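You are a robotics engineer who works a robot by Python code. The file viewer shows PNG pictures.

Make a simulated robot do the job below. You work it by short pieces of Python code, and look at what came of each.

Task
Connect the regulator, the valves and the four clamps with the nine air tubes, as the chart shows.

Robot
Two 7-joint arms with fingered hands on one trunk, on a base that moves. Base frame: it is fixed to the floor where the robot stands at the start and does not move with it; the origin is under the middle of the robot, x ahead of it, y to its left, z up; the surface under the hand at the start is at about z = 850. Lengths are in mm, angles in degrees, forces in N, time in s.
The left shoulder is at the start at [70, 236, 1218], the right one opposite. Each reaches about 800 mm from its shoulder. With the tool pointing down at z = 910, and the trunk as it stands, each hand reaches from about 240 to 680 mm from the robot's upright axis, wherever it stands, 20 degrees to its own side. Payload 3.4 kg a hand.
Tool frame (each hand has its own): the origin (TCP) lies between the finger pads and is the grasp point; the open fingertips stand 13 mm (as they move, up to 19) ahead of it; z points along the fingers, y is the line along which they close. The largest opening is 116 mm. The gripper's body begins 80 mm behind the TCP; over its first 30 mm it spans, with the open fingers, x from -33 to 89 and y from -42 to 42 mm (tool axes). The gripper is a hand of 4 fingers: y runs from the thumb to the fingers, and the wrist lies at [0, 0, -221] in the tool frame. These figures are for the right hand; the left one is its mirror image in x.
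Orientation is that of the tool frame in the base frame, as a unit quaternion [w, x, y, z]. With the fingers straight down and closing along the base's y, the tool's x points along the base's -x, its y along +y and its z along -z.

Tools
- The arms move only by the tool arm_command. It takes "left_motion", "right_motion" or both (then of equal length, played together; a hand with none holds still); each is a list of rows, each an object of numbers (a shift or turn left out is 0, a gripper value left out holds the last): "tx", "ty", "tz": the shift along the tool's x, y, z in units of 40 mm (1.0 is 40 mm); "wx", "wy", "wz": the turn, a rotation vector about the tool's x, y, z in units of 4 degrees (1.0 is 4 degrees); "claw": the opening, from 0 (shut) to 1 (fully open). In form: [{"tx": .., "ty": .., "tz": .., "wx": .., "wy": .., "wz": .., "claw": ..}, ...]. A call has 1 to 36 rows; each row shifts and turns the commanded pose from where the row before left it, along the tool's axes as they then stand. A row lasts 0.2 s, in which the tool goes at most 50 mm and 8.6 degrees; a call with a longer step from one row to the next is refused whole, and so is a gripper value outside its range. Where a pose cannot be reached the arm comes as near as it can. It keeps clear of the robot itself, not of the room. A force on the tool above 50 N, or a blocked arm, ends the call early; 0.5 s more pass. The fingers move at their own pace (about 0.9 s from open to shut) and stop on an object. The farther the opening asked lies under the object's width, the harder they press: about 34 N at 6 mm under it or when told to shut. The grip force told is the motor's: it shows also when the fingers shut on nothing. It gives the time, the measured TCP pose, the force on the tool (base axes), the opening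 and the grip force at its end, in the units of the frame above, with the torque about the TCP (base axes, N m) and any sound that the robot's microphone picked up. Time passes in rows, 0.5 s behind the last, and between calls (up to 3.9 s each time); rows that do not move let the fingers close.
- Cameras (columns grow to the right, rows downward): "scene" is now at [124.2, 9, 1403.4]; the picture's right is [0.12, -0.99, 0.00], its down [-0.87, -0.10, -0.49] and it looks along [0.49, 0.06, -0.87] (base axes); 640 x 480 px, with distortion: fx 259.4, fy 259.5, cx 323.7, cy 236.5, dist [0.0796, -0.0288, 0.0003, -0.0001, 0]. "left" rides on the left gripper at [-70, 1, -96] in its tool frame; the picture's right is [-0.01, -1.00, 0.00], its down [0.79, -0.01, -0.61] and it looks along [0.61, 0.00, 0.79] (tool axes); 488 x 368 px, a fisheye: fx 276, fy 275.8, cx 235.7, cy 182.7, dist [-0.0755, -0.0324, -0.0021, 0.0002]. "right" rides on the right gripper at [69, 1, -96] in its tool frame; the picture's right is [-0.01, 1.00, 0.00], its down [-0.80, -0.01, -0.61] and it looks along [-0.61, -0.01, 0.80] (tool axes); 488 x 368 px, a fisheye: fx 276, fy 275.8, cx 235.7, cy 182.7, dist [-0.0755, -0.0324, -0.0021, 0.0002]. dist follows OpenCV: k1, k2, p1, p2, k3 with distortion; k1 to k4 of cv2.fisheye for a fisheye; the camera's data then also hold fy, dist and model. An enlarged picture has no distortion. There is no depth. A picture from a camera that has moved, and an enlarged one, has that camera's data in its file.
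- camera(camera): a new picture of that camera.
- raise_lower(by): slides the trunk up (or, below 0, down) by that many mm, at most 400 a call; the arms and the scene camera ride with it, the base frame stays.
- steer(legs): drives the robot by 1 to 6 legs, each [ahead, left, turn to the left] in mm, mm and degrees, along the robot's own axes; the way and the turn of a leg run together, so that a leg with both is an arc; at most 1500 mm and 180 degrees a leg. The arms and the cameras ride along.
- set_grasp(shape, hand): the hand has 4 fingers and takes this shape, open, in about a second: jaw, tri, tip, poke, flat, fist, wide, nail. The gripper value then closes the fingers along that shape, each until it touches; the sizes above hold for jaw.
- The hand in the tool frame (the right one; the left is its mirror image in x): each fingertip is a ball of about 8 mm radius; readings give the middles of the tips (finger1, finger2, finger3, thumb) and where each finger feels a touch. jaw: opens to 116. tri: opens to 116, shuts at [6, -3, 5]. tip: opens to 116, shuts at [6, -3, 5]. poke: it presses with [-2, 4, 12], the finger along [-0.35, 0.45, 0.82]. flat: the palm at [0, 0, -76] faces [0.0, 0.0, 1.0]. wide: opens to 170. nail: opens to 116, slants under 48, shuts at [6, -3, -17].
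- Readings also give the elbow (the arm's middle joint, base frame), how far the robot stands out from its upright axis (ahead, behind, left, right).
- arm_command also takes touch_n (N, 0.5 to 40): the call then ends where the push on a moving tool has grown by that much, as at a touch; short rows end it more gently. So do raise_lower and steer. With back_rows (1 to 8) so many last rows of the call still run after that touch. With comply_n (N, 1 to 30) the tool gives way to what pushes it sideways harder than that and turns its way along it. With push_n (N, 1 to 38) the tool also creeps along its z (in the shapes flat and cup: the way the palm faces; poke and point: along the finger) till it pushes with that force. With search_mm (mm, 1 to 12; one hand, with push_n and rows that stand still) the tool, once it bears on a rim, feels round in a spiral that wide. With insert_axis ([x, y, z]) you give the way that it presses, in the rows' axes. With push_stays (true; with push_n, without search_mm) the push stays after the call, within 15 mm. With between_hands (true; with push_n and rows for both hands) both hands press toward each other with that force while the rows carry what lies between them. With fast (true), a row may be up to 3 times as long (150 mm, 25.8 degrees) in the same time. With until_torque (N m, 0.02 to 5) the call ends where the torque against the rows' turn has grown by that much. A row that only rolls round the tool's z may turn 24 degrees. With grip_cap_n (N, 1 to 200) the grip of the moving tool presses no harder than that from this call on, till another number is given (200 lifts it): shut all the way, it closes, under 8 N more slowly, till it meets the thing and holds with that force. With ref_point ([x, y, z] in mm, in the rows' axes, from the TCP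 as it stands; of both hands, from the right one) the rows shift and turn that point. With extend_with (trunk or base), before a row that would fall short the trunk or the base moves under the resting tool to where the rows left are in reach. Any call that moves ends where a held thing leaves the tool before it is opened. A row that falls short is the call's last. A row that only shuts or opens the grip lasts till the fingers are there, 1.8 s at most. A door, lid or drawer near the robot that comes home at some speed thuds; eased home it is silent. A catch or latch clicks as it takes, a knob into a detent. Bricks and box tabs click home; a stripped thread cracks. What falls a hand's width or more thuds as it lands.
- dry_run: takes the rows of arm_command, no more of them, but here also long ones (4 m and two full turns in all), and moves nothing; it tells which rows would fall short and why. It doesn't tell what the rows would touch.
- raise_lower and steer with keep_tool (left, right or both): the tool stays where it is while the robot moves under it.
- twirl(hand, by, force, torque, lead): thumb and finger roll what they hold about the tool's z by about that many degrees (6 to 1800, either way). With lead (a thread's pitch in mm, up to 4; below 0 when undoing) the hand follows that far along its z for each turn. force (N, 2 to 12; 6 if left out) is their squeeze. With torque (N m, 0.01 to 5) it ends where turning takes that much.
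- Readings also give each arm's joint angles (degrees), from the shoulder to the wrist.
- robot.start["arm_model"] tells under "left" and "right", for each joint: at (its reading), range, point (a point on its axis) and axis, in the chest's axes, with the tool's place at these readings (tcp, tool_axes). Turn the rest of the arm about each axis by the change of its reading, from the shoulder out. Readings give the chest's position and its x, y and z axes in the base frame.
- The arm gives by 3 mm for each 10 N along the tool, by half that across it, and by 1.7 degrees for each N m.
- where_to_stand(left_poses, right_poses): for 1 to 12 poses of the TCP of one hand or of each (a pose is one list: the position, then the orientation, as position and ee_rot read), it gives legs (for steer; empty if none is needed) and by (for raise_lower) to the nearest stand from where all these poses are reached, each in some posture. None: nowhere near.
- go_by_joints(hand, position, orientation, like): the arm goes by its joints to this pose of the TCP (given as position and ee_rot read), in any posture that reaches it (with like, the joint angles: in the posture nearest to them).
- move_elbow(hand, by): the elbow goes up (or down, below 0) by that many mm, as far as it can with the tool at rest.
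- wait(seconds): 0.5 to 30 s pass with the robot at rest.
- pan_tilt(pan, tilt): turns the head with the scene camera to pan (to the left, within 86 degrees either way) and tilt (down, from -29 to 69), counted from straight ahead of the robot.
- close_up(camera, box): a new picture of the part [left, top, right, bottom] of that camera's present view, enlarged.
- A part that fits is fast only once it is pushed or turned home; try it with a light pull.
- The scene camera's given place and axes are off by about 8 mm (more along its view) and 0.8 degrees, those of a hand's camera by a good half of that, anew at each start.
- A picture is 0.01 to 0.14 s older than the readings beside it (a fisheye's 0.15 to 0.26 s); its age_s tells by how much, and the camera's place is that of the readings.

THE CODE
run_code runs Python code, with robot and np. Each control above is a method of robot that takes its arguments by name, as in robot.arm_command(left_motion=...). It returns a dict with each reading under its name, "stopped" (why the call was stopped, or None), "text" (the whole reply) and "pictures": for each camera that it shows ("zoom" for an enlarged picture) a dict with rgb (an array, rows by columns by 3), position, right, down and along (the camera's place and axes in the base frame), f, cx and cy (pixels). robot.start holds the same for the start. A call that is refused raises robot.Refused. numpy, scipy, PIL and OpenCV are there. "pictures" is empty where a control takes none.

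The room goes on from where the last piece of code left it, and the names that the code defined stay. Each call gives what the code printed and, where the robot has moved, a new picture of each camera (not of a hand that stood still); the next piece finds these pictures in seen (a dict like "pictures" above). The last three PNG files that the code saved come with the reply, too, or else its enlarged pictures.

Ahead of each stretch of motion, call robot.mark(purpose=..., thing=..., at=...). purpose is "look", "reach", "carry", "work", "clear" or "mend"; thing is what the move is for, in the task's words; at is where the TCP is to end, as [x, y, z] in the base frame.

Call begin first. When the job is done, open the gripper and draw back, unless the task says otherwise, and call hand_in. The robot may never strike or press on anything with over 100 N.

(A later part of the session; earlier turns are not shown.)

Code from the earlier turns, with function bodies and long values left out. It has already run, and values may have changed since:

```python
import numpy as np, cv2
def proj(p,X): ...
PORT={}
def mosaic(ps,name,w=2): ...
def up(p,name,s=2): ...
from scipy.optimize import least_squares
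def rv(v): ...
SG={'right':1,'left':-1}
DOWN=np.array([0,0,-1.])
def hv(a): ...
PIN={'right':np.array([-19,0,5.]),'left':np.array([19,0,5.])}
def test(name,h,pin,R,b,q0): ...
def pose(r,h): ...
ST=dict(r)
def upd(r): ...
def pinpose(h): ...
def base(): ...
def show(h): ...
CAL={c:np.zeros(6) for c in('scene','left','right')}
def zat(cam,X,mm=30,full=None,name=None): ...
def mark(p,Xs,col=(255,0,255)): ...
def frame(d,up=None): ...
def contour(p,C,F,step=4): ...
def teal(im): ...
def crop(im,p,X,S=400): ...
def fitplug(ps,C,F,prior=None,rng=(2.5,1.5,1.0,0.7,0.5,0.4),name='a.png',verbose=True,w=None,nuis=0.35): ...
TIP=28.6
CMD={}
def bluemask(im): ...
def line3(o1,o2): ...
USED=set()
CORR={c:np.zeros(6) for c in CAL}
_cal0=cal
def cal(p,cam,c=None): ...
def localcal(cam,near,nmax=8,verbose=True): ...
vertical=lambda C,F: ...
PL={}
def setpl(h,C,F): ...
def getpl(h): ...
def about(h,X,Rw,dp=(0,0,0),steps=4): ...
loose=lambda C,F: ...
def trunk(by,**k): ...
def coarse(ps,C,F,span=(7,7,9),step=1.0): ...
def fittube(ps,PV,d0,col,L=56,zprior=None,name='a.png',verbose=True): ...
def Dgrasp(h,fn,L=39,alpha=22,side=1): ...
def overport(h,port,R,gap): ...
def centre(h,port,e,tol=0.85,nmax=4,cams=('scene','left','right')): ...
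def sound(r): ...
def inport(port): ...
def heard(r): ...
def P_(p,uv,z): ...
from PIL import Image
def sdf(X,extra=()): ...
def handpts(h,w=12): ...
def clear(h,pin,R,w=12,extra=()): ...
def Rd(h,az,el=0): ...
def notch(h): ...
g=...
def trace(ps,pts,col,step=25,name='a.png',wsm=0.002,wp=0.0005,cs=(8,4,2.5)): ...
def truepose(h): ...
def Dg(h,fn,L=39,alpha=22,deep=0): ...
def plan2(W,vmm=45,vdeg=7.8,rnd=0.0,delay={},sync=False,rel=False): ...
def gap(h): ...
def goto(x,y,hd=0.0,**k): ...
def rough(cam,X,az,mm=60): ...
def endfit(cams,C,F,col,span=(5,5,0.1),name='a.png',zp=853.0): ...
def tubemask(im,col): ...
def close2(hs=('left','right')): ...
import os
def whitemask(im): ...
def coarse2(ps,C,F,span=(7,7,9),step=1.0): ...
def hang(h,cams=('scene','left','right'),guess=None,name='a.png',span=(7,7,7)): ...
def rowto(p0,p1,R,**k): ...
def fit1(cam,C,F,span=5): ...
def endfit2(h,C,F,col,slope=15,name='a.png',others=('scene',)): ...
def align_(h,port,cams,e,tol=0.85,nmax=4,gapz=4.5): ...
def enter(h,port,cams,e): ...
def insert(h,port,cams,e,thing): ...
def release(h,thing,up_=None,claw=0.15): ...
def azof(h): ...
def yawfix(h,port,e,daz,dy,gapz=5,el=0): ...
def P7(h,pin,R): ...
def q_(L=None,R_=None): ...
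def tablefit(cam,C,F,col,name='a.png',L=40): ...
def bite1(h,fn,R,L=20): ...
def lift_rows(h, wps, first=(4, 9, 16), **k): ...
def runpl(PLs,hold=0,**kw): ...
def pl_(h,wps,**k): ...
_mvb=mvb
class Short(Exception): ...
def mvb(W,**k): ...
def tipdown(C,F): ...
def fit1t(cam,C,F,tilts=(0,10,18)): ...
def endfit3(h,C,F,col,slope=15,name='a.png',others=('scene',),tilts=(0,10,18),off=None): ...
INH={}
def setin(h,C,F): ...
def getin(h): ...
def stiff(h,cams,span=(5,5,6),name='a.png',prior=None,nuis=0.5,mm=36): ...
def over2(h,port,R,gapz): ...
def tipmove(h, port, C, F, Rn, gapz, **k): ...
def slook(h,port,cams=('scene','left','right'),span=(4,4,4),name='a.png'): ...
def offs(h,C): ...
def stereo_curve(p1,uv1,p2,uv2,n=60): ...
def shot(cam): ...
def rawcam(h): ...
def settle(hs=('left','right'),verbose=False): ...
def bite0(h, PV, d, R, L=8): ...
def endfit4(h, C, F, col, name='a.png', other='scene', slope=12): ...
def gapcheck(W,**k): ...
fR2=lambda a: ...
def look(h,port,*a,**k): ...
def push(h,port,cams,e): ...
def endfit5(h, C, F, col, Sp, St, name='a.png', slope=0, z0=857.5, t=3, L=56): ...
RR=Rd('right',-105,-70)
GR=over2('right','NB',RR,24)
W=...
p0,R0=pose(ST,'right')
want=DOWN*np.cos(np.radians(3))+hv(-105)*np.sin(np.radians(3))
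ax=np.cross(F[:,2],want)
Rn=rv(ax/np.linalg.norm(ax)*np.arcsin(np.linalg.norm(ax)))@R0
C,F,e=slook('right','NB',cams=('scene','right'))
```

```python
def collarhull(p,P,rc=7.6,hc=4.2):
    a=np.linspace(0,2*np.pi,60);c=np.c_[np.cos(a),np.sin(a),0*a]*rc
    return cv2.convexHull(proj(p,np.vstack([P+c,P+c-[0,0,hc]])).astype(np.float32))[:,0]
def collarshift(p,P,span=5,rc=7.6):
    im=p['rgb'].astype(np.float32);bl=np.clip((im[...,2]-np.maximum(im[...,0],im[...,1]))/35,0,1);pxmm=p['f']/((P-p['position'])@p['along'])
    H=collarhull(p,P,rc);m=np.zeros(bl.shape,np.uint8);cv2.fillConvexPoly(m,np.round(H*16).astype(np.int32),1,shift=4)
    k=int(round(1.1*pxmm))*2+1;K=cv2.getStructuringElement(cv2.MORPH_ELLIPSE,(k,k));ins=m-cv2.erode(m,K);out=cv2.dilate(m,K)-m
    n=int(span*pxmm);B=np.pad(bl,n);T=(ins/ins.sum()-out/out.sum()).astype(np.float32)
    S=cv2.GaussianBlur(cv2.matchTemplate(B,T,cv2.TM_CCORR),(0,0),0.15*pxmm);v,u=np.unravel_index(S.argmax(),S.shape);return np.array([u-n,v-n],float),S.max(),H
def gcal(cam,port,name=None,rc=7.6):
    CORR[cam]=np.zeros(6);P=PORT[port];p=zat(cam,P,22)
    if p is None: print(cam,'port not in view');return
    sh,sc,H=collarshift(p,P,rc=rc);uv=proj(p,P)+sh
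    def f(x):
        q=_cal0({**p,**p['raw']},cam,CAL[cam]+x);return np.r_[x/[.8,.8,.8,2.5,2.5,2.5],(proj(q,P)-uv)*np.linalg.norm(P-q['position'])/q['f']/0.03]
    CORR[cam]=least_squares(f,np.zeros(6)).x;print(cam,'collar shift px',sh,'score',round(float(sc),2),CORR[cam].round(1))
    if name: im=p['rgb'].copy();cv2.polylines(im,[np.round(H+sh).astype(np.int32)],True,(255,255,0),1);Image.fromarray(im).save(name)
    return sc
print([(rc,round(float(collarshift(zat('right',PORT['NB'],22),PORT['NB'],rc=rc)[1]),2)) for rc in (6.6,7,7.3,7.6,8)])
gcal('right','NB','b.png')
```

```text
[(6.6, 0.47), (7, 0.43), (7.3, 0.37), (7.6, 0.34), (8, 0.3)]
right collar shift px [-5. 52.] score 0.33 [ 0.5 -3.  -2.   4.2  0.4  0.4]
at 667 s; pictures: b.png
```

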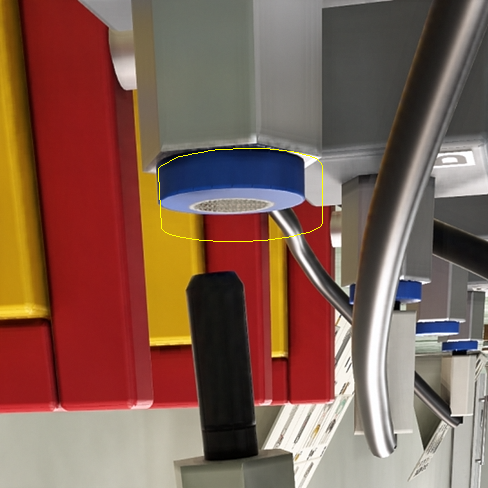

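```python
def collarhull(p,P,rc=6.7,hc=3.1):
    a=np.linspace(0,2*np.pi,60);c=np.c_[np.cos(a),np.sin(a),0*a]*rc
    return cv2.convexHull(proj(p,np.vstack([P+c,P+c-[0,0,hc]])).astype(np.float32))[:,0]
gcal('right','NB','b.png',rc=6.7)
def slook(h,port,cams=('scene','left','right'),span=(4,4,4),name='a.png',cal_=True):
    settle((h,))
    if cal_:
        for c in cams:
            if c==h: gcal(c,port,rc=6.7)
            else: localcal(c,PORT[port],5,False)
    C,F=getin(h);ps={c:zat(c,C+F[:,2]*8,36) for c in cams};ps={c:q for c,q in ps.items() if q is not None};C,F=coarse2(list(ps.values()),C,F,span)
    C,F=fitplug(list(ps.values()),C,F,prior=None,nuis=1.0,name='t.png',rng=(3,2,1.5,1,0.7,0.5),verbose=False);d0=F[:,2].copy()
    C,F=fitplug(list(ps.values()),C,F,prior=lambda C,F:(F[:,2]-d0)/0.01,nuis=0.15,name='t.png',rng=(1.5,1,0.7,0.5,0.4),verbose=False)
    os.remove('t.png');setin(h,C,F);ims=[]
    for q in ps.values():
        im=mark(q,[PORT[port]],(255,0,255))
        for u in contour(q,C,F,6)[:,3:5]: cv2.circle(im,(int(round(u[0])),int(round(u[1]))),1,(255,255,0),-1)
        ims.append(crop(im,q,C+F[:,2]*12))
    mosaic(ims,name,len(ims))
    d=F[:,2];e=C+d*TIP-PORT[port];ax=C+d*((PORT[port][2]-C[2])/d[2])-PORT[port];di=INH[h][1][:,2]
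    print('tip-port',e.round(2),'dir',d.round(3),'tilt',np.degrees(np.arccos(-d[2])).round(1),'axis at mouth',ax[:2].round(2),'| pivot in hand',(INH[h][0]-14*di).round(1),'alpha',np.degrees(np.arctan2(di[2],di[0]*SG[h])).round(1));return C,F,e
C,F,e=slook('right','NB',cams=('scene','right'),span=(5,5,6))
```

```text
right collar shift px [-14.  33.] score 0.59 [ 1.2 -1.9 -1.3  2.6  1.1  0.8]
right collar shift px [-14.  33.] score 0.58 [ 1.2 -1.9 -1.3  2.6  1.1  0.8]
tip-port [3.72 4.6  4.85] dir [ 0.061 -0.053 -0.997] tilt 4.6 axis at mouth [4.02 4.34] | pivot in hand [21.7  0.8 19.7] alpha 8.9
at 673 s; pictures: b.png, a.png
```

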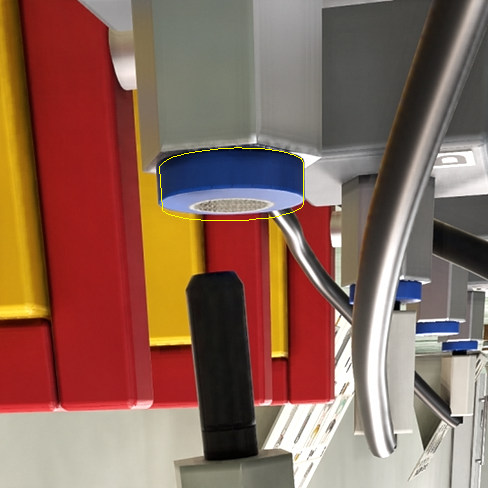

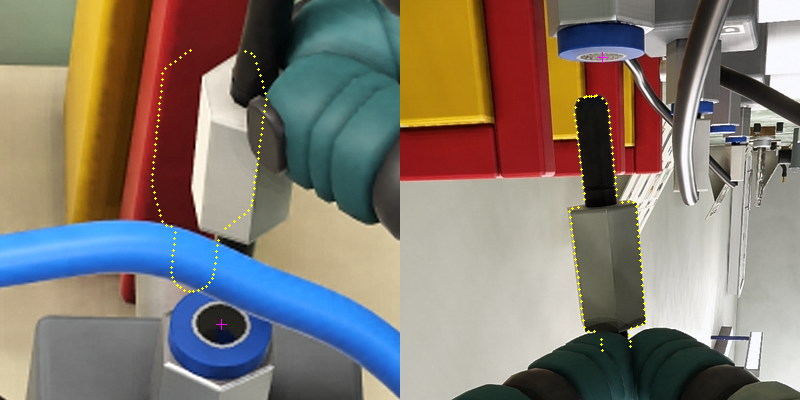

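```python
def alongray(ph,po,C,F,span=9):
    u=C-ph['position'];u/=np.linalg.norm(u);best=None
    for t in np.arange(-span,span+.1,0.75):
        C1=C+u*t;coarse2([po],C1,F,(0,0,0)) if 'G' not in po else None
        gx,gy,tt,pxmm,wm=po['G'];k=contour(po,C1,F,max(4,1.2*pxmm));H,W=tt.shape
        at=lambda o:(np.clip(np.round(k[:,4]+o*k[:,6]),0,H-1).astype(int),np.clip(np.round(k[:,3]+o*k[:,5]),0,W-1).astype(int))
        sl=k[:,7]==1;s=(wm[at(-1.2*pxmm)].astype(float)-wm[at(1.2*pxmm)])[sl].mean()
        if best is None or s>best[0]: best=(s,C1)
    return best[1]
def slook(h,port,cams=('scene','left','right'),span=(4,4,4),name='a.png',cal_=True,ray_=6):
    settle((h,))
    if cal_:
        for c in cams:
            if c==h: gcal(c,port,rc=6.7)
            else: localcal(c,PORT[port],5,False)
    C,F=getin(h);ps={c:zat(c,C+F[:,2]*8,36) for c in cams};ps={c:q for c,q in ps.items() if q is not None}
    C0,d00=C.copy(),F[:,2].copy();u=C-ps[h]['position'];u/=np.linalg.norm(u)
    C,F=coarse2([ps[h]],C,F,span);C=C-u*((C-C0)@u)
    C,F=fitplug([ps[h]],C,F,prior=lambda C,F:np.array([(C-C0)@u/0.5,(F[:,2]-d00)@u/0.01]),nuis=0.05,name='t.png',rng=(3,2,1.5,1,0.7,0.5),verbose=False)
    if 'scene' in ps and ray_: C=alongray(ps[h],ps['scene'],C,F,ray_)
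    C,F=fitplug(list(ps.values()),C,F,prior=None,nuis=0.7,name='t.png',rng=(2,1.5,1,0.7,0.5),verbose=False);d0=F[:,2].copy()
    C,F=fitplug(list(ps.values()),C,F,prior=lambda C,F:(F[:,2]-d0)/0.01,nuis=0.15,name='t.png',rng=(1.5,1,0.7,0.5,0.4),verbose=False)
    os.remove('t.png');setin(h,C,F);ims=[]
    for q in ps.values():
        im=mark(q,[PORT[port]],(255,0,255))
        for u in contour(q,C,F,6)[:,3:5]: cv2.circle(im,(int(round(u[0])),int(round(u[1]))),1,(255,255,0),-1)
        ims.append(crop(im,q,C+F[:,2]*12))
    mosaic(ims,name,len(ims))
    d=F[:,2];e=C+d*TIP-PORT[port];ax=C+d*((PORT[port][2]-C[2])/d[2])-PORT[port];di=INH[h][1][:,2]
    print('tip-port',e.round(2),'dir',d.round(3),'tilt',np.degrees(np.arccos(-d[2])).round(1),'axis at mouth',ax[:2].round(2),'| pivot in hand',(INH[h][0]-14*di).round(1),'alpha',np.degrees(np.arctan2(di[2],di[0]*SG[h])).round(1));return C,F,e
C,F,e=slook('right','NB',cams=('scene','right'),span=(2,2,2),ray_=9)
```

```text
right collar shift px [-14.  33.] score 0.58 [ 1.2 -1.9 -1.3  2.6  1.1  0.8]
Traceback (most recent call last):
  File "code213", line 20, in slook
    if 'scene' in ps and ray_: C=alongray(ps[h],ps['scene'],C,F,ray_)
                                 ~~~~~~~~^^^^^^^^^^^^^^^^^^^^^^^^^^^^
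  File "code213", line 4, in alongray
    C1=C+u*t;coarse2([po],C1,F,(0,0,0)) if 'G' not in po else None
             ~~~~~~~^^^^^^^^^^^^^^^^^^^
  File "code133", line 15, in coarse2
    V,U=at(0);s=np.linalg.norm(gx[V,U]*k[None,:,5,None]+gy[V,U]*k[None,:,6,None],axis=-1);s=np.minimum(s,1.6)
        ~~^^^
  File "code133", line 14, in at
    def at(o): return np.clip(np.round(k[None,:,4]+d[:,1:]+o*k[None,:,6]),0,H-1).astype(int),np.clip(np.round(k[None,:,3]+d[:,:1]+o*k[None,:,5]),0,W-1).astype(int)
                                                   ~^^^^^^
IndexError: too many indices for array: array is 1-dimensional, but 2 were indexed
at 678 s; pictures: t.png
```

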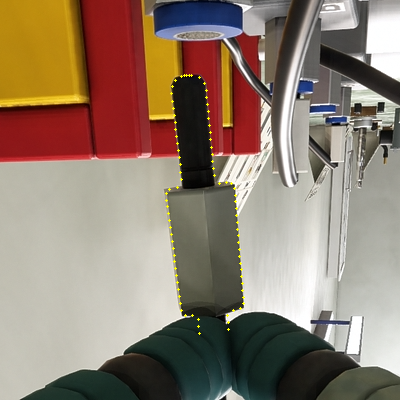

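```python
def alongray(ph,po,C,F,span=9):
    u=C-ph['position'];u/=np.linalg.norm(u);best=None;wm=whitemask(po['rgb']);pxmm=po['f']/((C-po['position'])@po['along']);H,W=wm.shape
    for t in np.arange(-span,span+.1,0.75):
        C1=C+u*t;k=contour(po,C1,F,max(4,1.2*pxmm))
        at=lambda o:(np.clip(np.round(k[:,4]+o*k[:,6]),0,H-1).astype(int),np.clip(np.round(k[:,3]+o*k[:,5]),0,W-1).astype(int))
        sl=k[:,7]==1;s=(wm[at(-1.2*pxmm)].astype(float)-wm[at(1.2*pxmm)])[sl].mean()
        if best is None or s>best[0]: best=(s,C1)
    return best[1]
C,F,e=slook('right','NB',cams=('scene','right'),span=(2,2,2),ray_=9)
```

```text
right collar shift px [-14.  33.] score 0.58 [ 1.2 -1.9 -1.3  2.6  1.1  0.8]
tip-port [ 1.88 -0.45  5.22] dir [ 0.042 -0.055 -0.998] tilt 4.0 axis at mouth [ 2.1  -0.74] | pivot in hand [22.3  0.5 14.7] alpha 8.6
at 683 s; pictures: a.png
```

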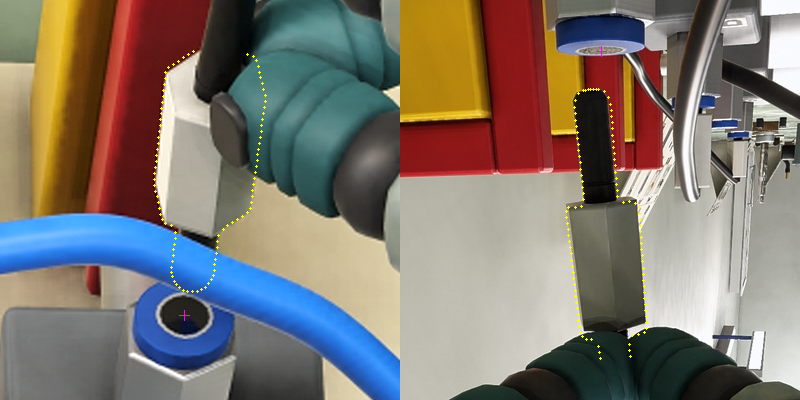

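```python
p,R=pinpose('right');mvb({'right':[(p+[-1.8,0.8,-2.0],R)]},rel=True,hold=2)
C,F,e=slook('right','NB',cams=('scene','right'),span=(2,2,2),ray_=3)
```

```text
right pinch [ 499.3  320.4 1014.4] z [ 0.245  0.951 -0.189] F [-0.5, 1.1, -1.0] w 0.1 gf 10.7 q [34.6, 51.8, -47.4, 94.4, 136.6, -45.2, -172.3] elbow [165.2, -36.7, 1071.7]
  err [-1.4 -1.9 -2.1] gap 17.4
right collar shift px [0. 8.] score 0.61 [ 0.  -0.5 -0.3  0.6  0.   0. ]
tip-port [0.17 0.42 3.89] dir [ 0.055 -0.062 -0.997] tilt 4.7 axis at mouth [0.39 0.18] | pivot in hand [20.4 -0.4 16.1] alpha 8.2
at 689 s; pictures: scene, a.png
```

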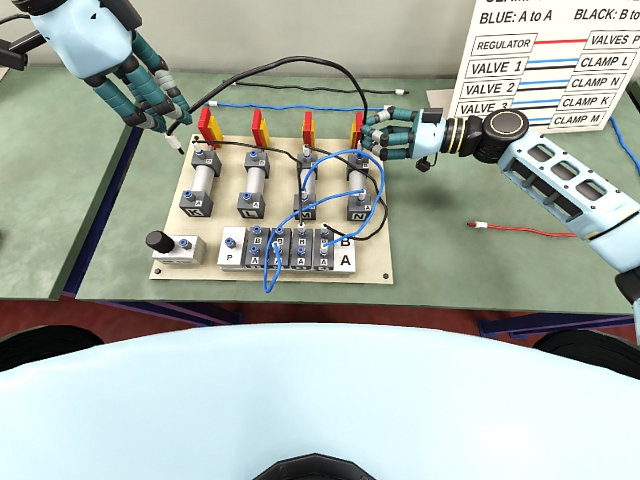

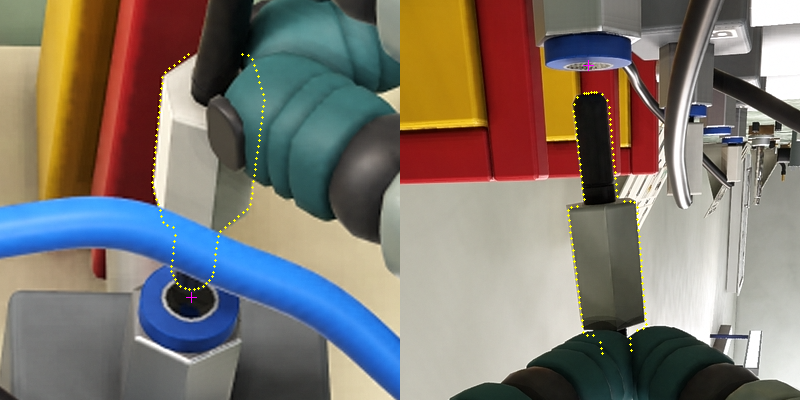

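```python
r=trunk(-8.8,touch_n=4);print(r['right_ft_force'])
C,F,e=slook('right','NB',cams=('scene','right'),span=(2,2,3),ray_=0)
```

```text
[0.7, -0.1, 3.7]
right collar shift px [-18.   1.] score 0.64 [ 1.7 -0.1  0.   0.1  1.7  1. ]
tip-port [ 0.53  0.08 -3.54] dir [ 0.051 -0.082 -0.995] tilt 5.5 axis at mouth [0.35 0.37] | pivot in hand [18.7  0.8 17. ] alpha 7.1
at 694 s; pictures: scene, right, left, a.png
```

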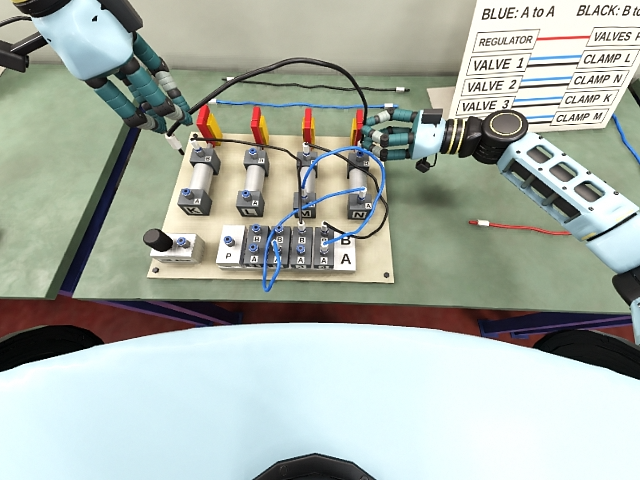

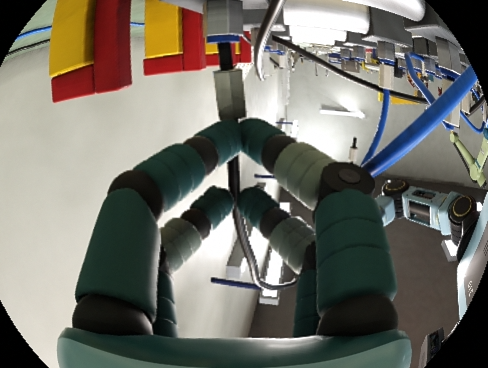

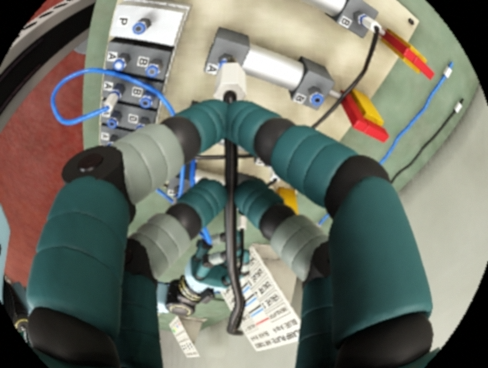

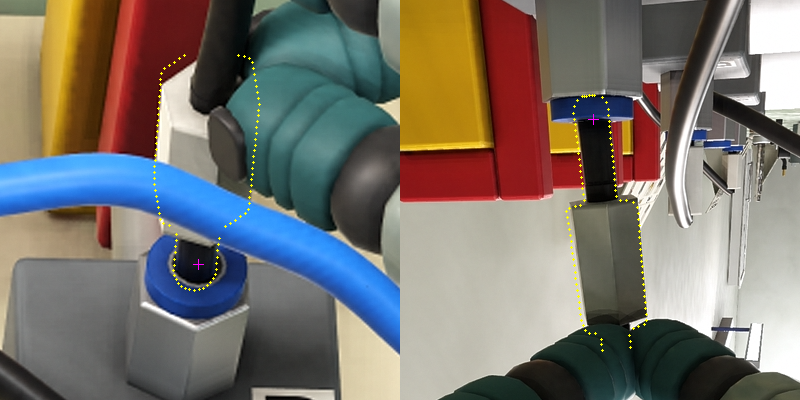

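```python
p,R=pinpose('right');sh=np.array([0.05,-0.068,0])*60
r=mvb({'right':[(p+sh+[0,0,-1.0],R)]},rel=True,vmm=5,hold=1,grip_cap_n=16);print(r['right_ft_force'])
r=upd(robot.raise_lower(by=-float(16+e[2]+4),touch_n=18));print(r.get('heard'),r['right_ft_force'],r['right_fingertips'],gap('right'))
for hh in CMD: CMD[hh]=pose(ST,hh)
settle();setin('right',PORT['NB']+[0,0,TIP-14],frame(DOWN,F[:,0]));C,F,e=slook('right','NB',cams=('scene','right'),span=(2,2,5),ray_=0)
```

```text
right pinch [ 501.9  316.7 1004.2] z [ 0.245  0.951 -0.189] F [0.8, 0.3, 2.5] w 0.1 gf 16.1 q [31.2, 49.1, -41.5, 92.9, 131.8, -48.4, -170.2] elbow [162.4, -24.5, 1048.3]
  err [-1.2  0.5 -1.5] gap 17.4
[0.8, 0.3, 2.5]
snap [-0.1, -0.5, 13.5] [[19.4, 8.0, 5.7], [-18.9, 8.9, 5.8], [-19.2, -8.5, 6.4], [18.4, -2.9, 5.1]] 17.4
right collar shift px [-8. -9.] score 0.6 [ 0.8  0.7  0.3 -0.9  0.8  0.4]
tip-port [  0.17   0.24 -17.19] dir [-0.019  0.032 -0.999] tilt 2.1 axis at mouth [ 0.5  -0.31] | pivot in hand [18.4  0.5 16.3] alpha 12.0
at 703 s; pictures: scene, right, left, a.png
```

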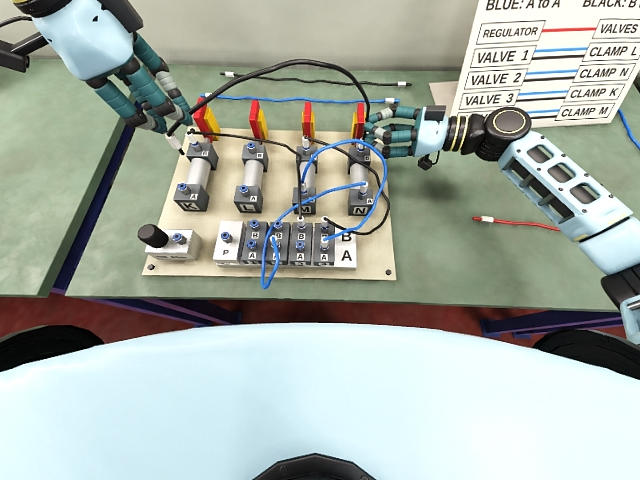

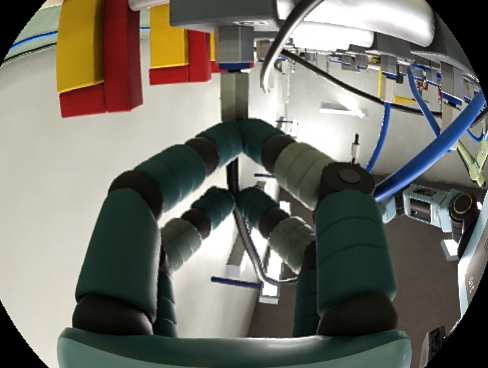

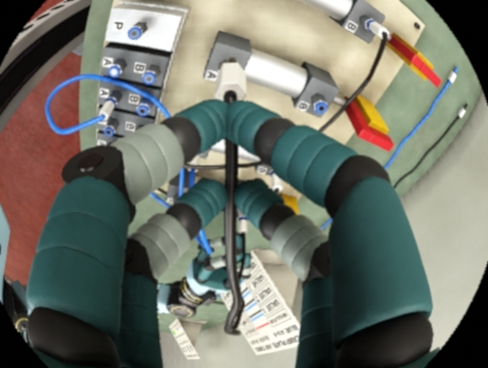

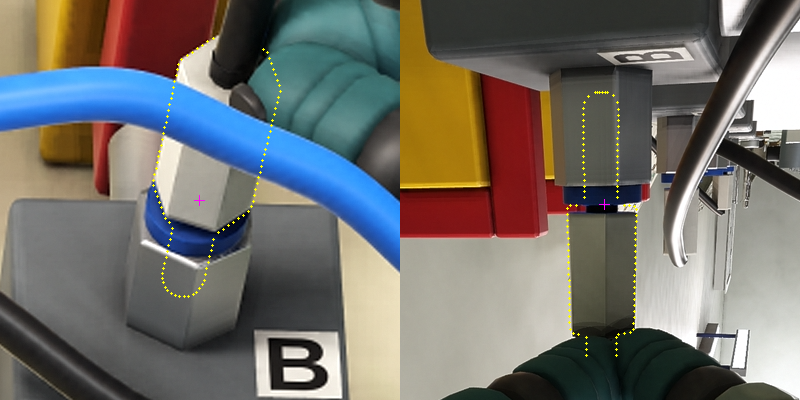

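```python
USED.add('NB');pR,RR=pinpose('right');RRo=Rd('right',-125,5);GRo=np.array([480,185,1100.])
robot.mark(purpose='clear',thing='black air tube at clamp N port B',at=(GRo-RRo@PIN['right']).tolist())
upd(robot.arm_command(right_motion=[{'claw':0.15}],grip_cap_n=12));settle()
for hh in CMD: CMD[hh]=pose(ST,hh)
C,F=hang('left',cams=('scene','left'),span=(4,4,5),name='b.png')
RL=Rd('left',138,-10);GL=overport('left','2B',RL,11);print(GL,clear('left',GL-[0,0,33],RL,0,extra=('2B',)))
robot.mark(purpose='carry',thing='black air tube plug to valve 2 port B',at=(GL-RL@PIN['left']).tolist())
W={'right':[(pR-RR[:,2]*40+[0,0,12],RR),(pR-RR[:,2]*85+[0,0,60],Rd('right',-112,-50)),(GRo,RRo)],'left':[(GL+[0,25,70],RL),(GL,RL)]}
_mvb(W,vmm=30,rnd=0.4,dryrun=True)
```

```text
plug [ 382.93  621.83 1064.95] d [ 0.011  0.014 -1.   ] az 52.6 pts [175, 50] inl 0.92 nuis [[-0.3, 0.2], [0.1, 0.3]]
pivot in hand [-20.2   0.7  21. ]
[344.45932832 463.17059074 998.57494752] (np.float64(14.745943586017109), np.float64(95.41554778044144))
15 rows
every row is in reach
left fingertips at the last pose, as now bent (base frame): [[313.0, 486.0, 996.0], [339.0, 458.0, 1001.0], [351.0, 472.0, 1001.0], [320.0, 493.0, 997.0]]
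right fingertips at the last pose, as now bent (base frame): [[444.0, 166.0, 1104.0], [466.0, 197.0, 1100.0], [494.0, 178.0, 1101.0], [473.0, 147.0, 1104.0]]
at 705 s; pictures: scene, right, b.png
```

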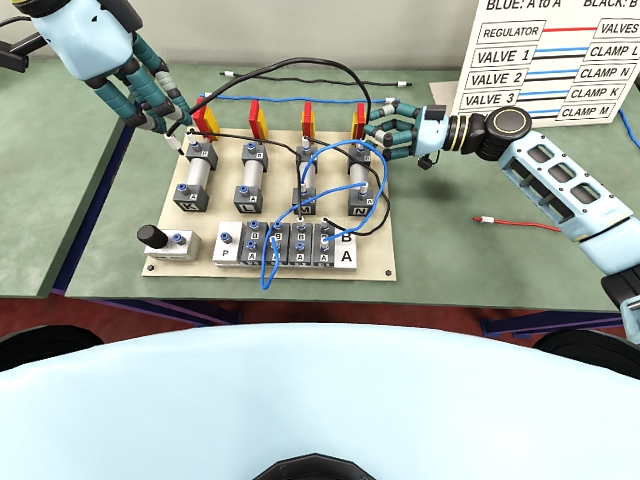

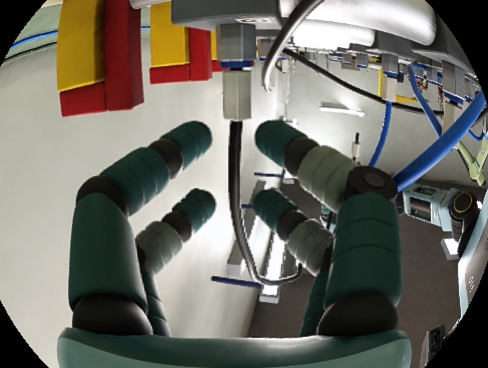

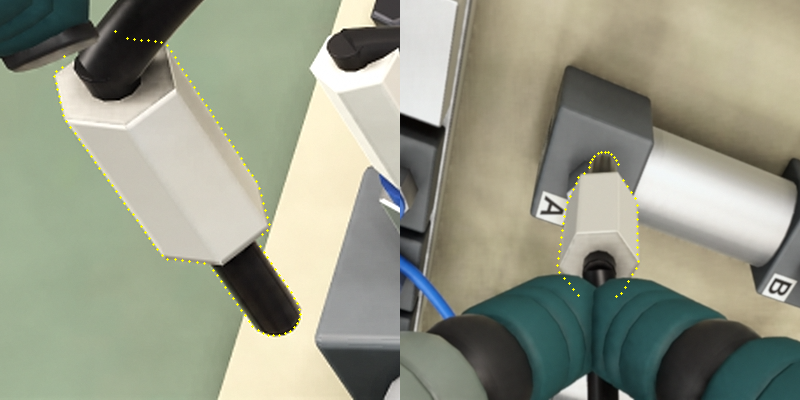

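```python
r=mvb(W,vmm=30,rnd=0.4,hold=2)
C,F,e=look('left','2B',cams=('scene','left'),span=(7,7,8));print('offs',offs('left',C).round(1))
up(zat('scene',[400,440,960],210),'b.png',1)
```

```text
right pinch [ 480.3  186.3 1097. ] z [-0.06  -0.083 -0.995] F [0.7, 0.7, -1.0] w 17.4 gf 0.0 q [97.1, 42.3, -75.3, 87.9, 93.8, -115.4, -98.6] elbow [265.3, 2.3, 1226.2]
  err [ 0.4  1.5 -2.7] gap 34.8
left pinch [ 347.  464. 1000.] z [ 0.135 -0.116 -0.984] F [-0.3, 0.0, 0.7] w 0.0 gf 11.9 q [124.2, 39.2, -114.5, 132.4, -79.2, 64.9, 135.7] elbow [243.2, 792.2, 1308.6]
  err [2.6 0.9 1.4] gap 17.7
plug [313.73 491.38 958.62] d [ 0.019  0.047 -0.999] az 67.6 pts [28, 48] inl 0.9 nuis [[-0.0, -0.0], [-0.0, -0.0]]
tip-port [-2.59  5.62  3.7 ] pivot in hand [-28.1   0.8  27. ] notch [-18.8   1.    5.8]
offs [ 3.6 -4.6]
at 715 s; pictures: scene, right, left, a.png, b.png
```

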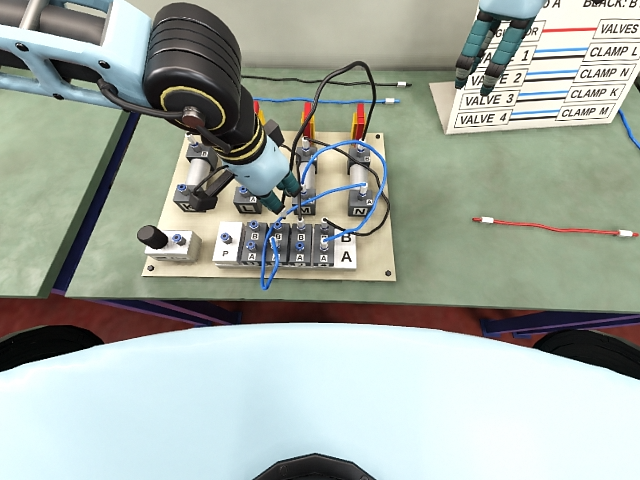

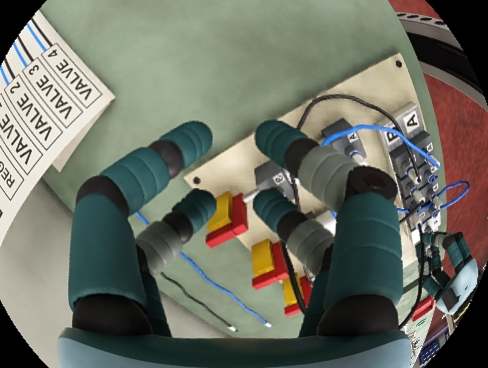

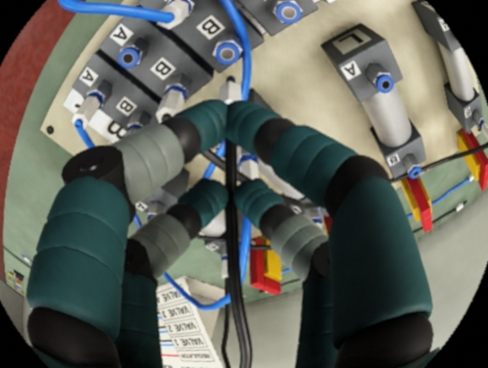

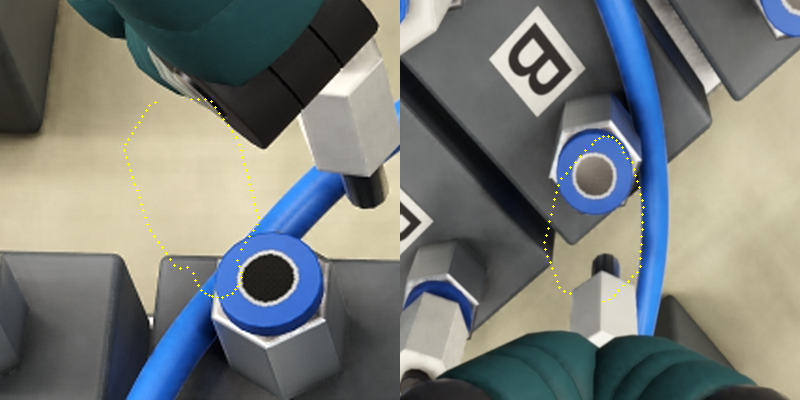

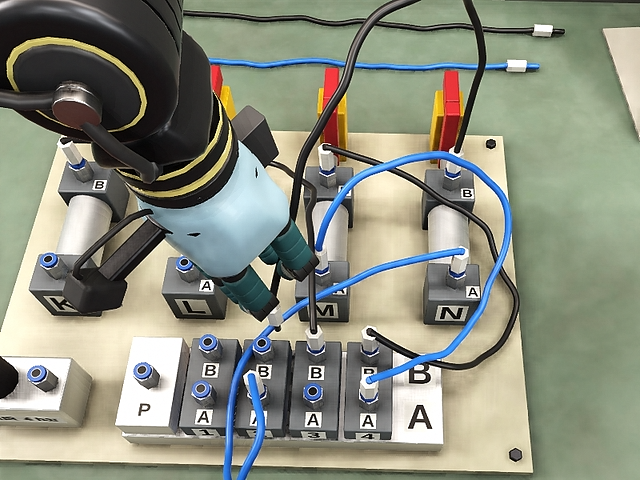

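```python
settle()
ps=zat('scene',PORT['2B']+[12,-10,22],40);ph=zat('left',PORT['2B']+[12,-10,22],40);mosaic([ps,ph],'b.png',2)
pin,R=pinpose('left');best=None
for a in np.arange(20,80,6):
    piv=pin-R[:,2]*2+41*(-R[:,0]*np.cos(np.radians(a))+R[:,2]*np.sin(np.radians(a)));print(a,piv.round(1),proj(ps,piv+42.6*DOWN).round(),proj(ph,piv+42.6*DOWN).round())
```

```text
20 [319.3 486.3 980. ] [267. 325.] [252. 194.]
26 [321.1 484.8 976.4] [280. 326.] [252. 199.]
32 [323.1 483.  973.1] [295. 324.] [253. 205.]
38 [325.3 480.9 970.1] [311. 321.] [253. 213.]
44 [327.8 478.7 967.4] [328. 315.] [253. 223.]
50 [330.5 476.3 965.1] [345. 308.] [254. 234.]
56 [333.4 473.7 963.1] [362. 298.] [254. 246.]
62 [336.3 471.  961.6] [380. 287.] [254. 260.]
68 [339.4 468.2 960.5] [398. 274.] [254. 274.]
74 [342.6 465.4 959.8] [416. 260.] [254. 288.]
at 717 s; pictures: b.png
```

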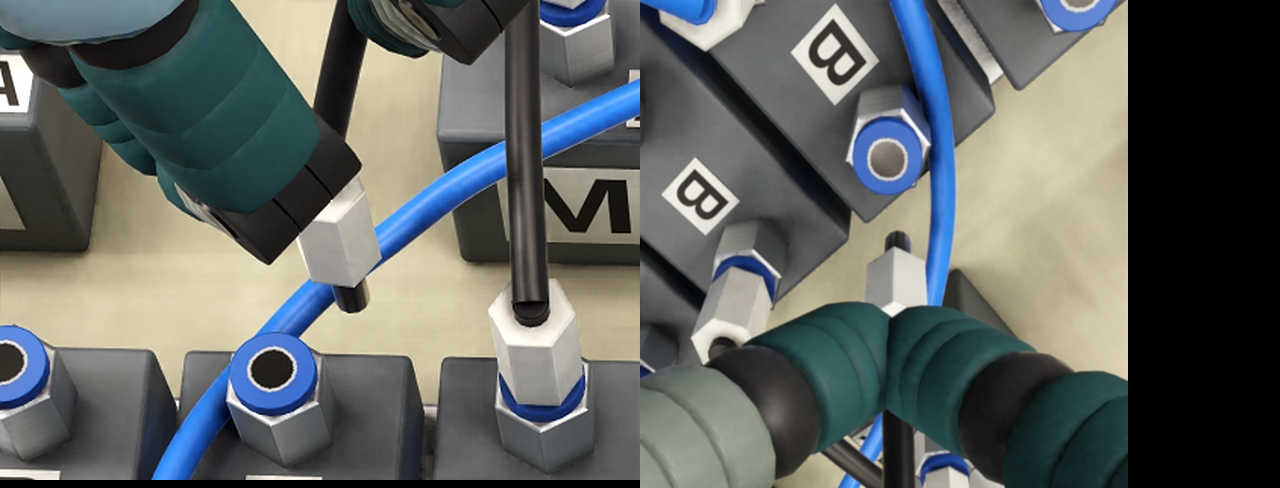

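```python
for hh in CMD: CMD[hh]=pose(ST,hh)
pin,R=pinpose('left');RL=Rd('left',138,-48)
G=PORT['2B']+[0,0,12+42.6+37]-hv(138)*17
print(clear('left',G-[0,0,32],RL,0,extra=('2B',)))
r=mvb({'left':[(pin+[0,0,14],Rd('left',138,-18)),(G,RL)]},vmm=14,vdeg=5,rnd=0.3,hold=3);settle()
def stubscan(h,cams,L=41,rng=(8,85),name='a.png',port=None):
    # hanging plug whose pivot lies L from the pinch at an unknown angle
    pin,R=pinpose(h);u=R[:,0]*SG[h];mid=pin+30*u+R[:,2]*18+DOWN*20
    if port:
        for c in cams: localcal(c,PORT[port],5,False)
    ps=[q for q in (zat(c,mid,48) for c in cams) if q is not None];best=None
    for q in ps: q['wm']=whitemask(q['rgb']);q['tl']=teal(q['rgb'])
    for a in np.arange(rng[0],rng[1],2.):
      for dl in (-2,0,2):
        for dy in (-3,0,3):
            C=pin-R[:,2]*2+R[:,1]*dy+(L+dl)*(u*np.cos(np.radians(a))+R[:,2]*np.sin(np.radians(a)))+14*DOWN;F=frame(DOWN);s=0
            for q in ps:
                pxmm=q['f']/((C-q['position'])@q['along']);k=contour(q,C,F,max(6,2*pxmm));H,W=q['wm'].shape
                at=lambda o:(np.clip(np.round(k[:,4]+o*k[:,6]),0,H-1).astype(int),np.clip(np.round(k[:,3]+o*k[:,5]),0,W-1).astype(int))
                s+=(q['wm'][at(-1.5*pxmm)].astype(float)-q['wm'][at(1.5*pxmm)])[k[:,7]==1].mean()
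            if best is None or s>best[0]: best=(s,a,C)
    print('stub angle',best[1],'score',round(best[0],2));return best[2],frame(DOWN)
g=stubscan('left',('scene','left'),port='2B')
C,F,e=look('left','2B',cams=('scene','left'),guess=g,span=(3,3,4));print('offs',offs('left',C).round(1))
up(zat('scene',[400,440,1000],230),'b.png',1)
```

```text
(np.float64(5.60129166899951), np.float64(92.89342633003992))
left hand out of reach, approached as far as the arm can row 5 (row 5: joint 4 at its end (1 is at the shoulder); short by 3.0 mm and 4.0 degrees)
left pinch [ 342.5  467.7 1014.4] z [ 0.301 -0.269 -0.915] F [-0.6, -0.3, -0.5] w 0.0 gf 11.8 q [126.5, 50.1, -116.4, 144.2, -93.6, 58.1, 142.8] elbow [214.5, 833.6, 1295.4]
  err [11.8 -6.9  5.1] gap 17.7
Traceback (most recent call last):
  File "code221", line 5, in <module>
    r=mvb({'left':[(pin+[0,0,14],Rd('left',138,-18)),(G,RL)]},vmm=14,vdeg=5,rnd=0.3,hold=3);settle()
  File "code158", line 7, in mvb
    raise Short(str(r.get('stopped')))
Short: None
at 720 s; pictures: scene, left
```

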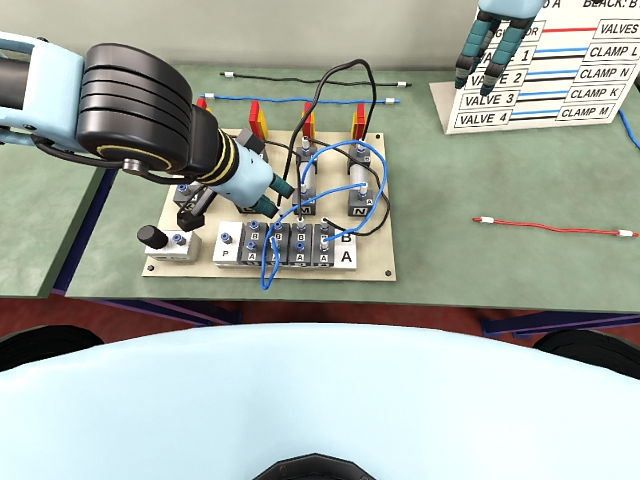

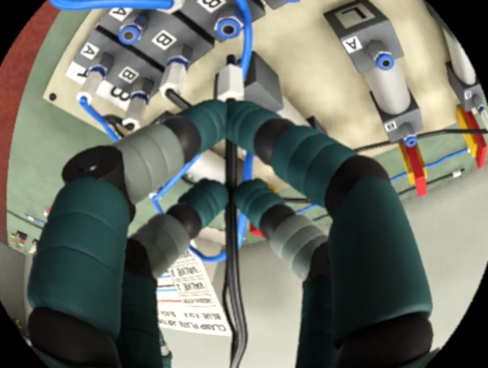

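```python
def stubscan(h,cams,L=41,rng=(8,85),port=None):
    # hanging plug whose pivot lies L from the pinch at an unknown angle
    settle((h,));pin,R=pinpose(h);u=R[:,0]*SG[h];mid=pin+30*u+R[:,2]*18+DOWN*20
    if port:
        for c in cams: localcal(c,PORT[port],5,False)
    ps=[q for q in (zat(c,mid,48) for c in cams) if q is not None];best=None
    for q in ps: q['wm']=whitemask(q['rgb'])
    for a in np.arange(rng[0],rng[1],3.):
      for dl in (-2,1):
        for dy in (-3,0,3):
            C=pin-R[:,2]*2+R[:,1]*dy+(L+dl)*(u*np.cos(np.radians(a))+R[:,2]*np.sin(np.radians(a)))+14*DOWN;F=frame(DOWN);s=0
            for q in ps:
                pxmm=q['f']/((C-q['position'])@q['along']);k=contour(q,C,F,max(6,2*pxmm));H,W=q['wm'].shape
                at=lambda o:(np.clip(np.round(k[:,4]+o*k[:,6]),0,H-1).astype(int),np.clip(np.round(k[:,3]+o*k[:,5]),0,W-1).astype(int))
                s+=(q['wm'][at(-1.5*pxmm)].astype(float)-q['wm'][at(1.5*pxmm)])[k[:,7]==1].mean()
            if best is None or s>best[0]: best=(s,a,C)
    print('stub angle',best[1],'score',round(best[0],2));return best[2],frame(DOWN)
for bx in (-100,-130):
    test('2B','left',G,RL,(bx,404,0,base()[3]),ST['left_joint angles'])
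r=upd(robot.steer(legs=[[-100,0,0]],keep_tool='left'));settle()
for hh in CMD: CMD[hh]=pose(ST,hh)
print(base());show('left')
r=mvb({'left':[(G,RL)]},vmm=14,vdeg=6,hold=3)
g=stubscan('left',('scene','left'),port='2B')
C,F,e=look('left','2B',cams=('scene','left'),guess=g,span=(3,3,4));print('offs',offs('left',C).round(1))
up(zat('scene',[400,440,1000],230),'b.png',1)
```

```text
2B             e=0.061 [ 129   58 -137  142 -131   33  153] elbow [ 105.  861. 1277.] wrist [ 205.  598. 1161.]
2B             e=0.001 [ 116   62 -124  139 -130   37  146] elbow [  80.  869. 1243.] wrist [ 189.  597. 1158.]
(-118.5, 404.5, -0.7, 1187.8)
left pinch [ 344.1  464.9 1014.1] z [ 0.296 -0.267 -0.917] F [0.1, 0.4, -0.2] w 0.0 gf 12.5 q [121.1, 44.5, -116.4, 123.0, -87.4, 55.6, 125.5] elbow [141.3, 814.9, 1287.0]
left pinch [ 329.4  476.4 1018.3] z [ 0.554 -0.498 -0.667] F [0.3, 0.7, 0.4] w 0.0 gf 12.4 q [113.9, 64.9, -121.1, 141.8, -129.9, 40.1, 144.7] elbow [84.1, 877.0, 1228.3]
  err [-0.1  0.7  0.2] gap 17.7
stub angle 26.0 score 1.47
plug [320.32 483.19 965.41] d [ 0.019 -0.001 -1.   ] az -4.5 pts [110, 134] inl 0.95 nuis [[-0.1, 0.0], [-0.1, 0.0]]
tip-port [ 3.98 -3.95 10.46] pivot in hand [-18.1   0.1  25. ] notch [-18.8   1.    5.8]
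offs [-11.8   9.2]
at 733 s; pictures: scene, right, left, a.png, b.png
```

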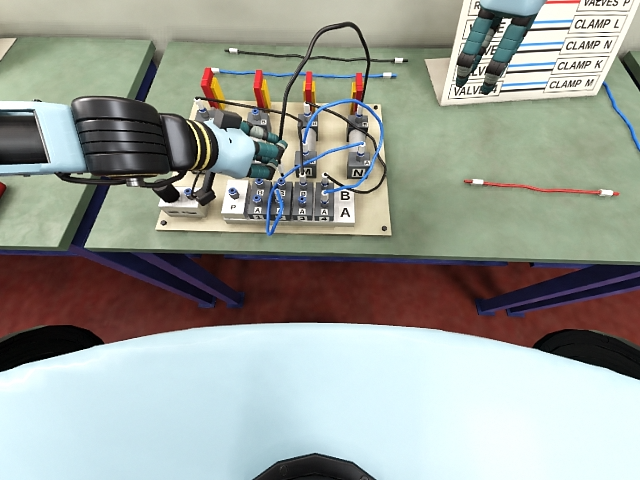

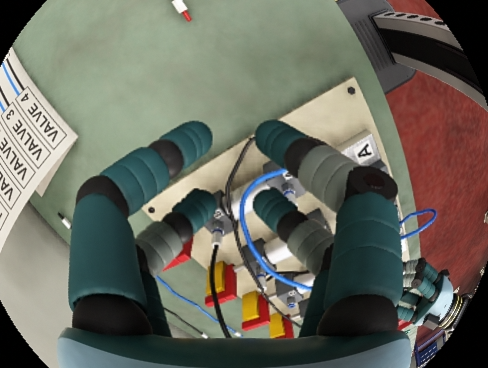

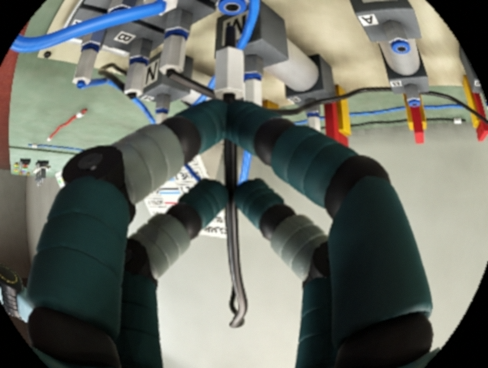

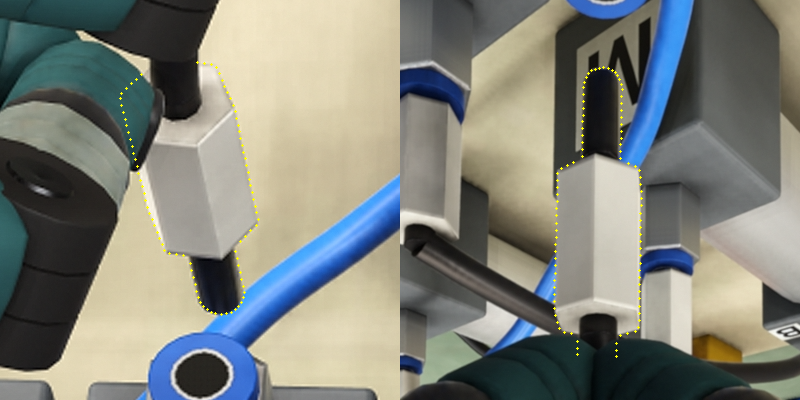

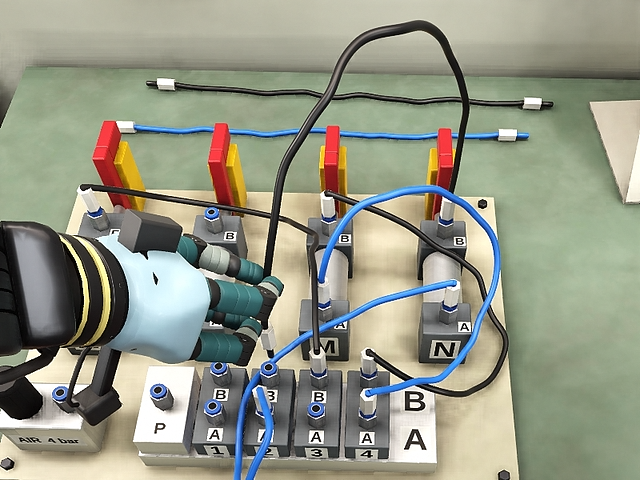

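```python
robot.mark(purpose='work',thing='black air tube plug into valve 2 port B',at=(pose(ST,'left')[0]-[0,0,e[2]+22]).tolist())
cams=('scene','left')
e=align_('left','2B',cams,e)
if np.linalg.norm(e[:2])<1.1:
    r=trunk(-(e[2]+4.2),touch_n=4);C,F,e=look('left','2B',cams,prior=loose,span=(3,3,4),name='b.png');print(r['left_ft_force'],F[:,2])
```

```text
plug [317.39 486.09 959.31] d [-0.008  0.033 -0.999] az 103.4 pts [73, 132] inl 0.86 nuis [[-0.0, 0.0], [0.0, 0.0]]
tip-port [ 0.3  -0.05  4.37] pivot in hand [-17.2   0.2  25.9] notch [-18.8   1.    5.8]
plug [315.4  488.69 951.77] d [ 0.071 -0.063 -0.996] az -41.8 pts [90, 119] inl 0.84 nuis [[-0.0, -0.0], [-0.0, -0.0]]
tip-port [ 0.54 -0.21 -3.06] pivot in hand [-19.    0.4  21.1] notch [-18.8   1.    5.8]
[-1.0, 0.5, -0.6] [ 0.07052273 -0.06310447 -0.99551211]
at 740 s; pictures: scene, right, left, a.png, b.png
```

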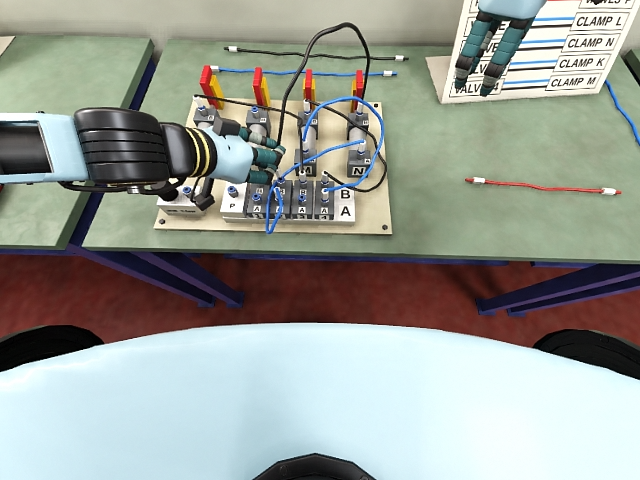

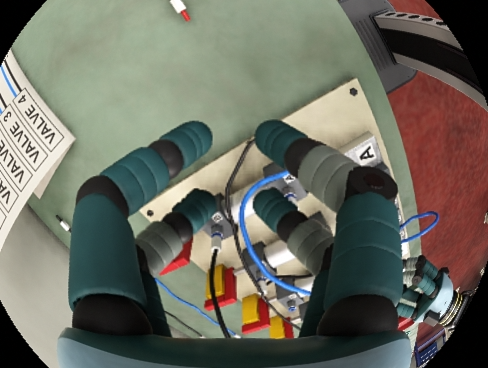

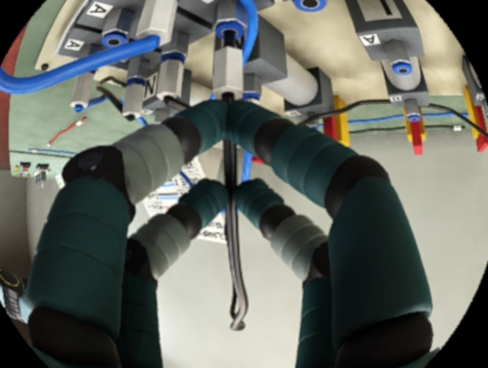

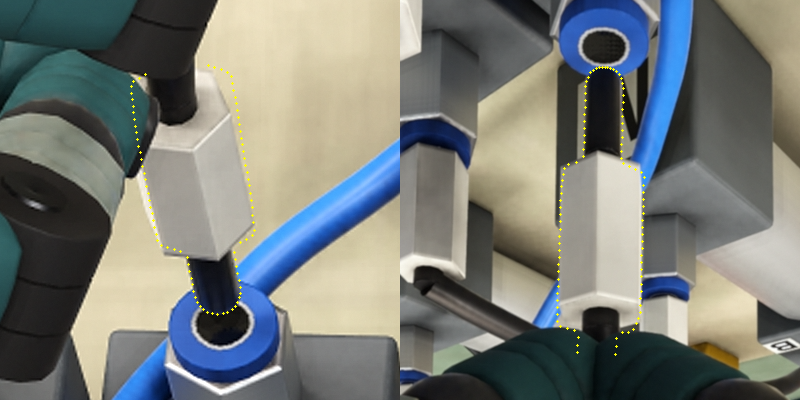

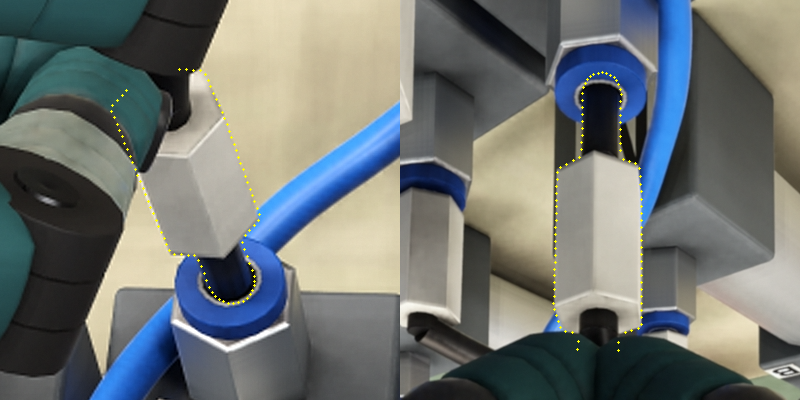

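```python
p,R=pose(ST,'left');want=np.array([-21.5,0.4,13.5]);tcp=PORT['2B']+[0,0,42.6-3.6]-R@want;print('shift',(tcp-p).round(1))
r=mvb({'left':[(tcp+R@PIN['left'],R)]},rel=True,vmm=3.5,hold=2,grip_cap_n=16);print(r['left_ft_force'])
PL['left']=(want,PL['left'][1])
C,F,e=look('left','2B',cams,prior=loose,span=(3,3,4));print(F[:,2])
```

```text
shift [ 7.9 -7.4 -3.5]
left pinch [334.5 473.1 999.1] z [ 0.554 -0.498 -0.667] F [0.0, -0.1, 0.7] w 0.0 gf 15.6 q [110.6, 63.4, -120.7, 140.3, -133.6, 39.5, 146.6] elbow [92.5, 870.8, 1216.0]
  err [-0.2  1.5  0.5] gap 17.7
[0.0, -0.1, 0.7]
plug [314.79 483.81 951.32] d [ 0.066 -0.044 -0.997] az -33.9 pts [54, 63] inl 0.88 nuis [[-0.0, -0.1], [-0.0, -0.0]]
tip-port [-0.2  -4.56 -3.55] pivot in hand [-22.4   4.4  13.9] notch [-18.8   1.    5.8]
[ 0.06592721 -0.04424042 -0.99684321]
at 746 s; pictures: scene, left, a.png
```

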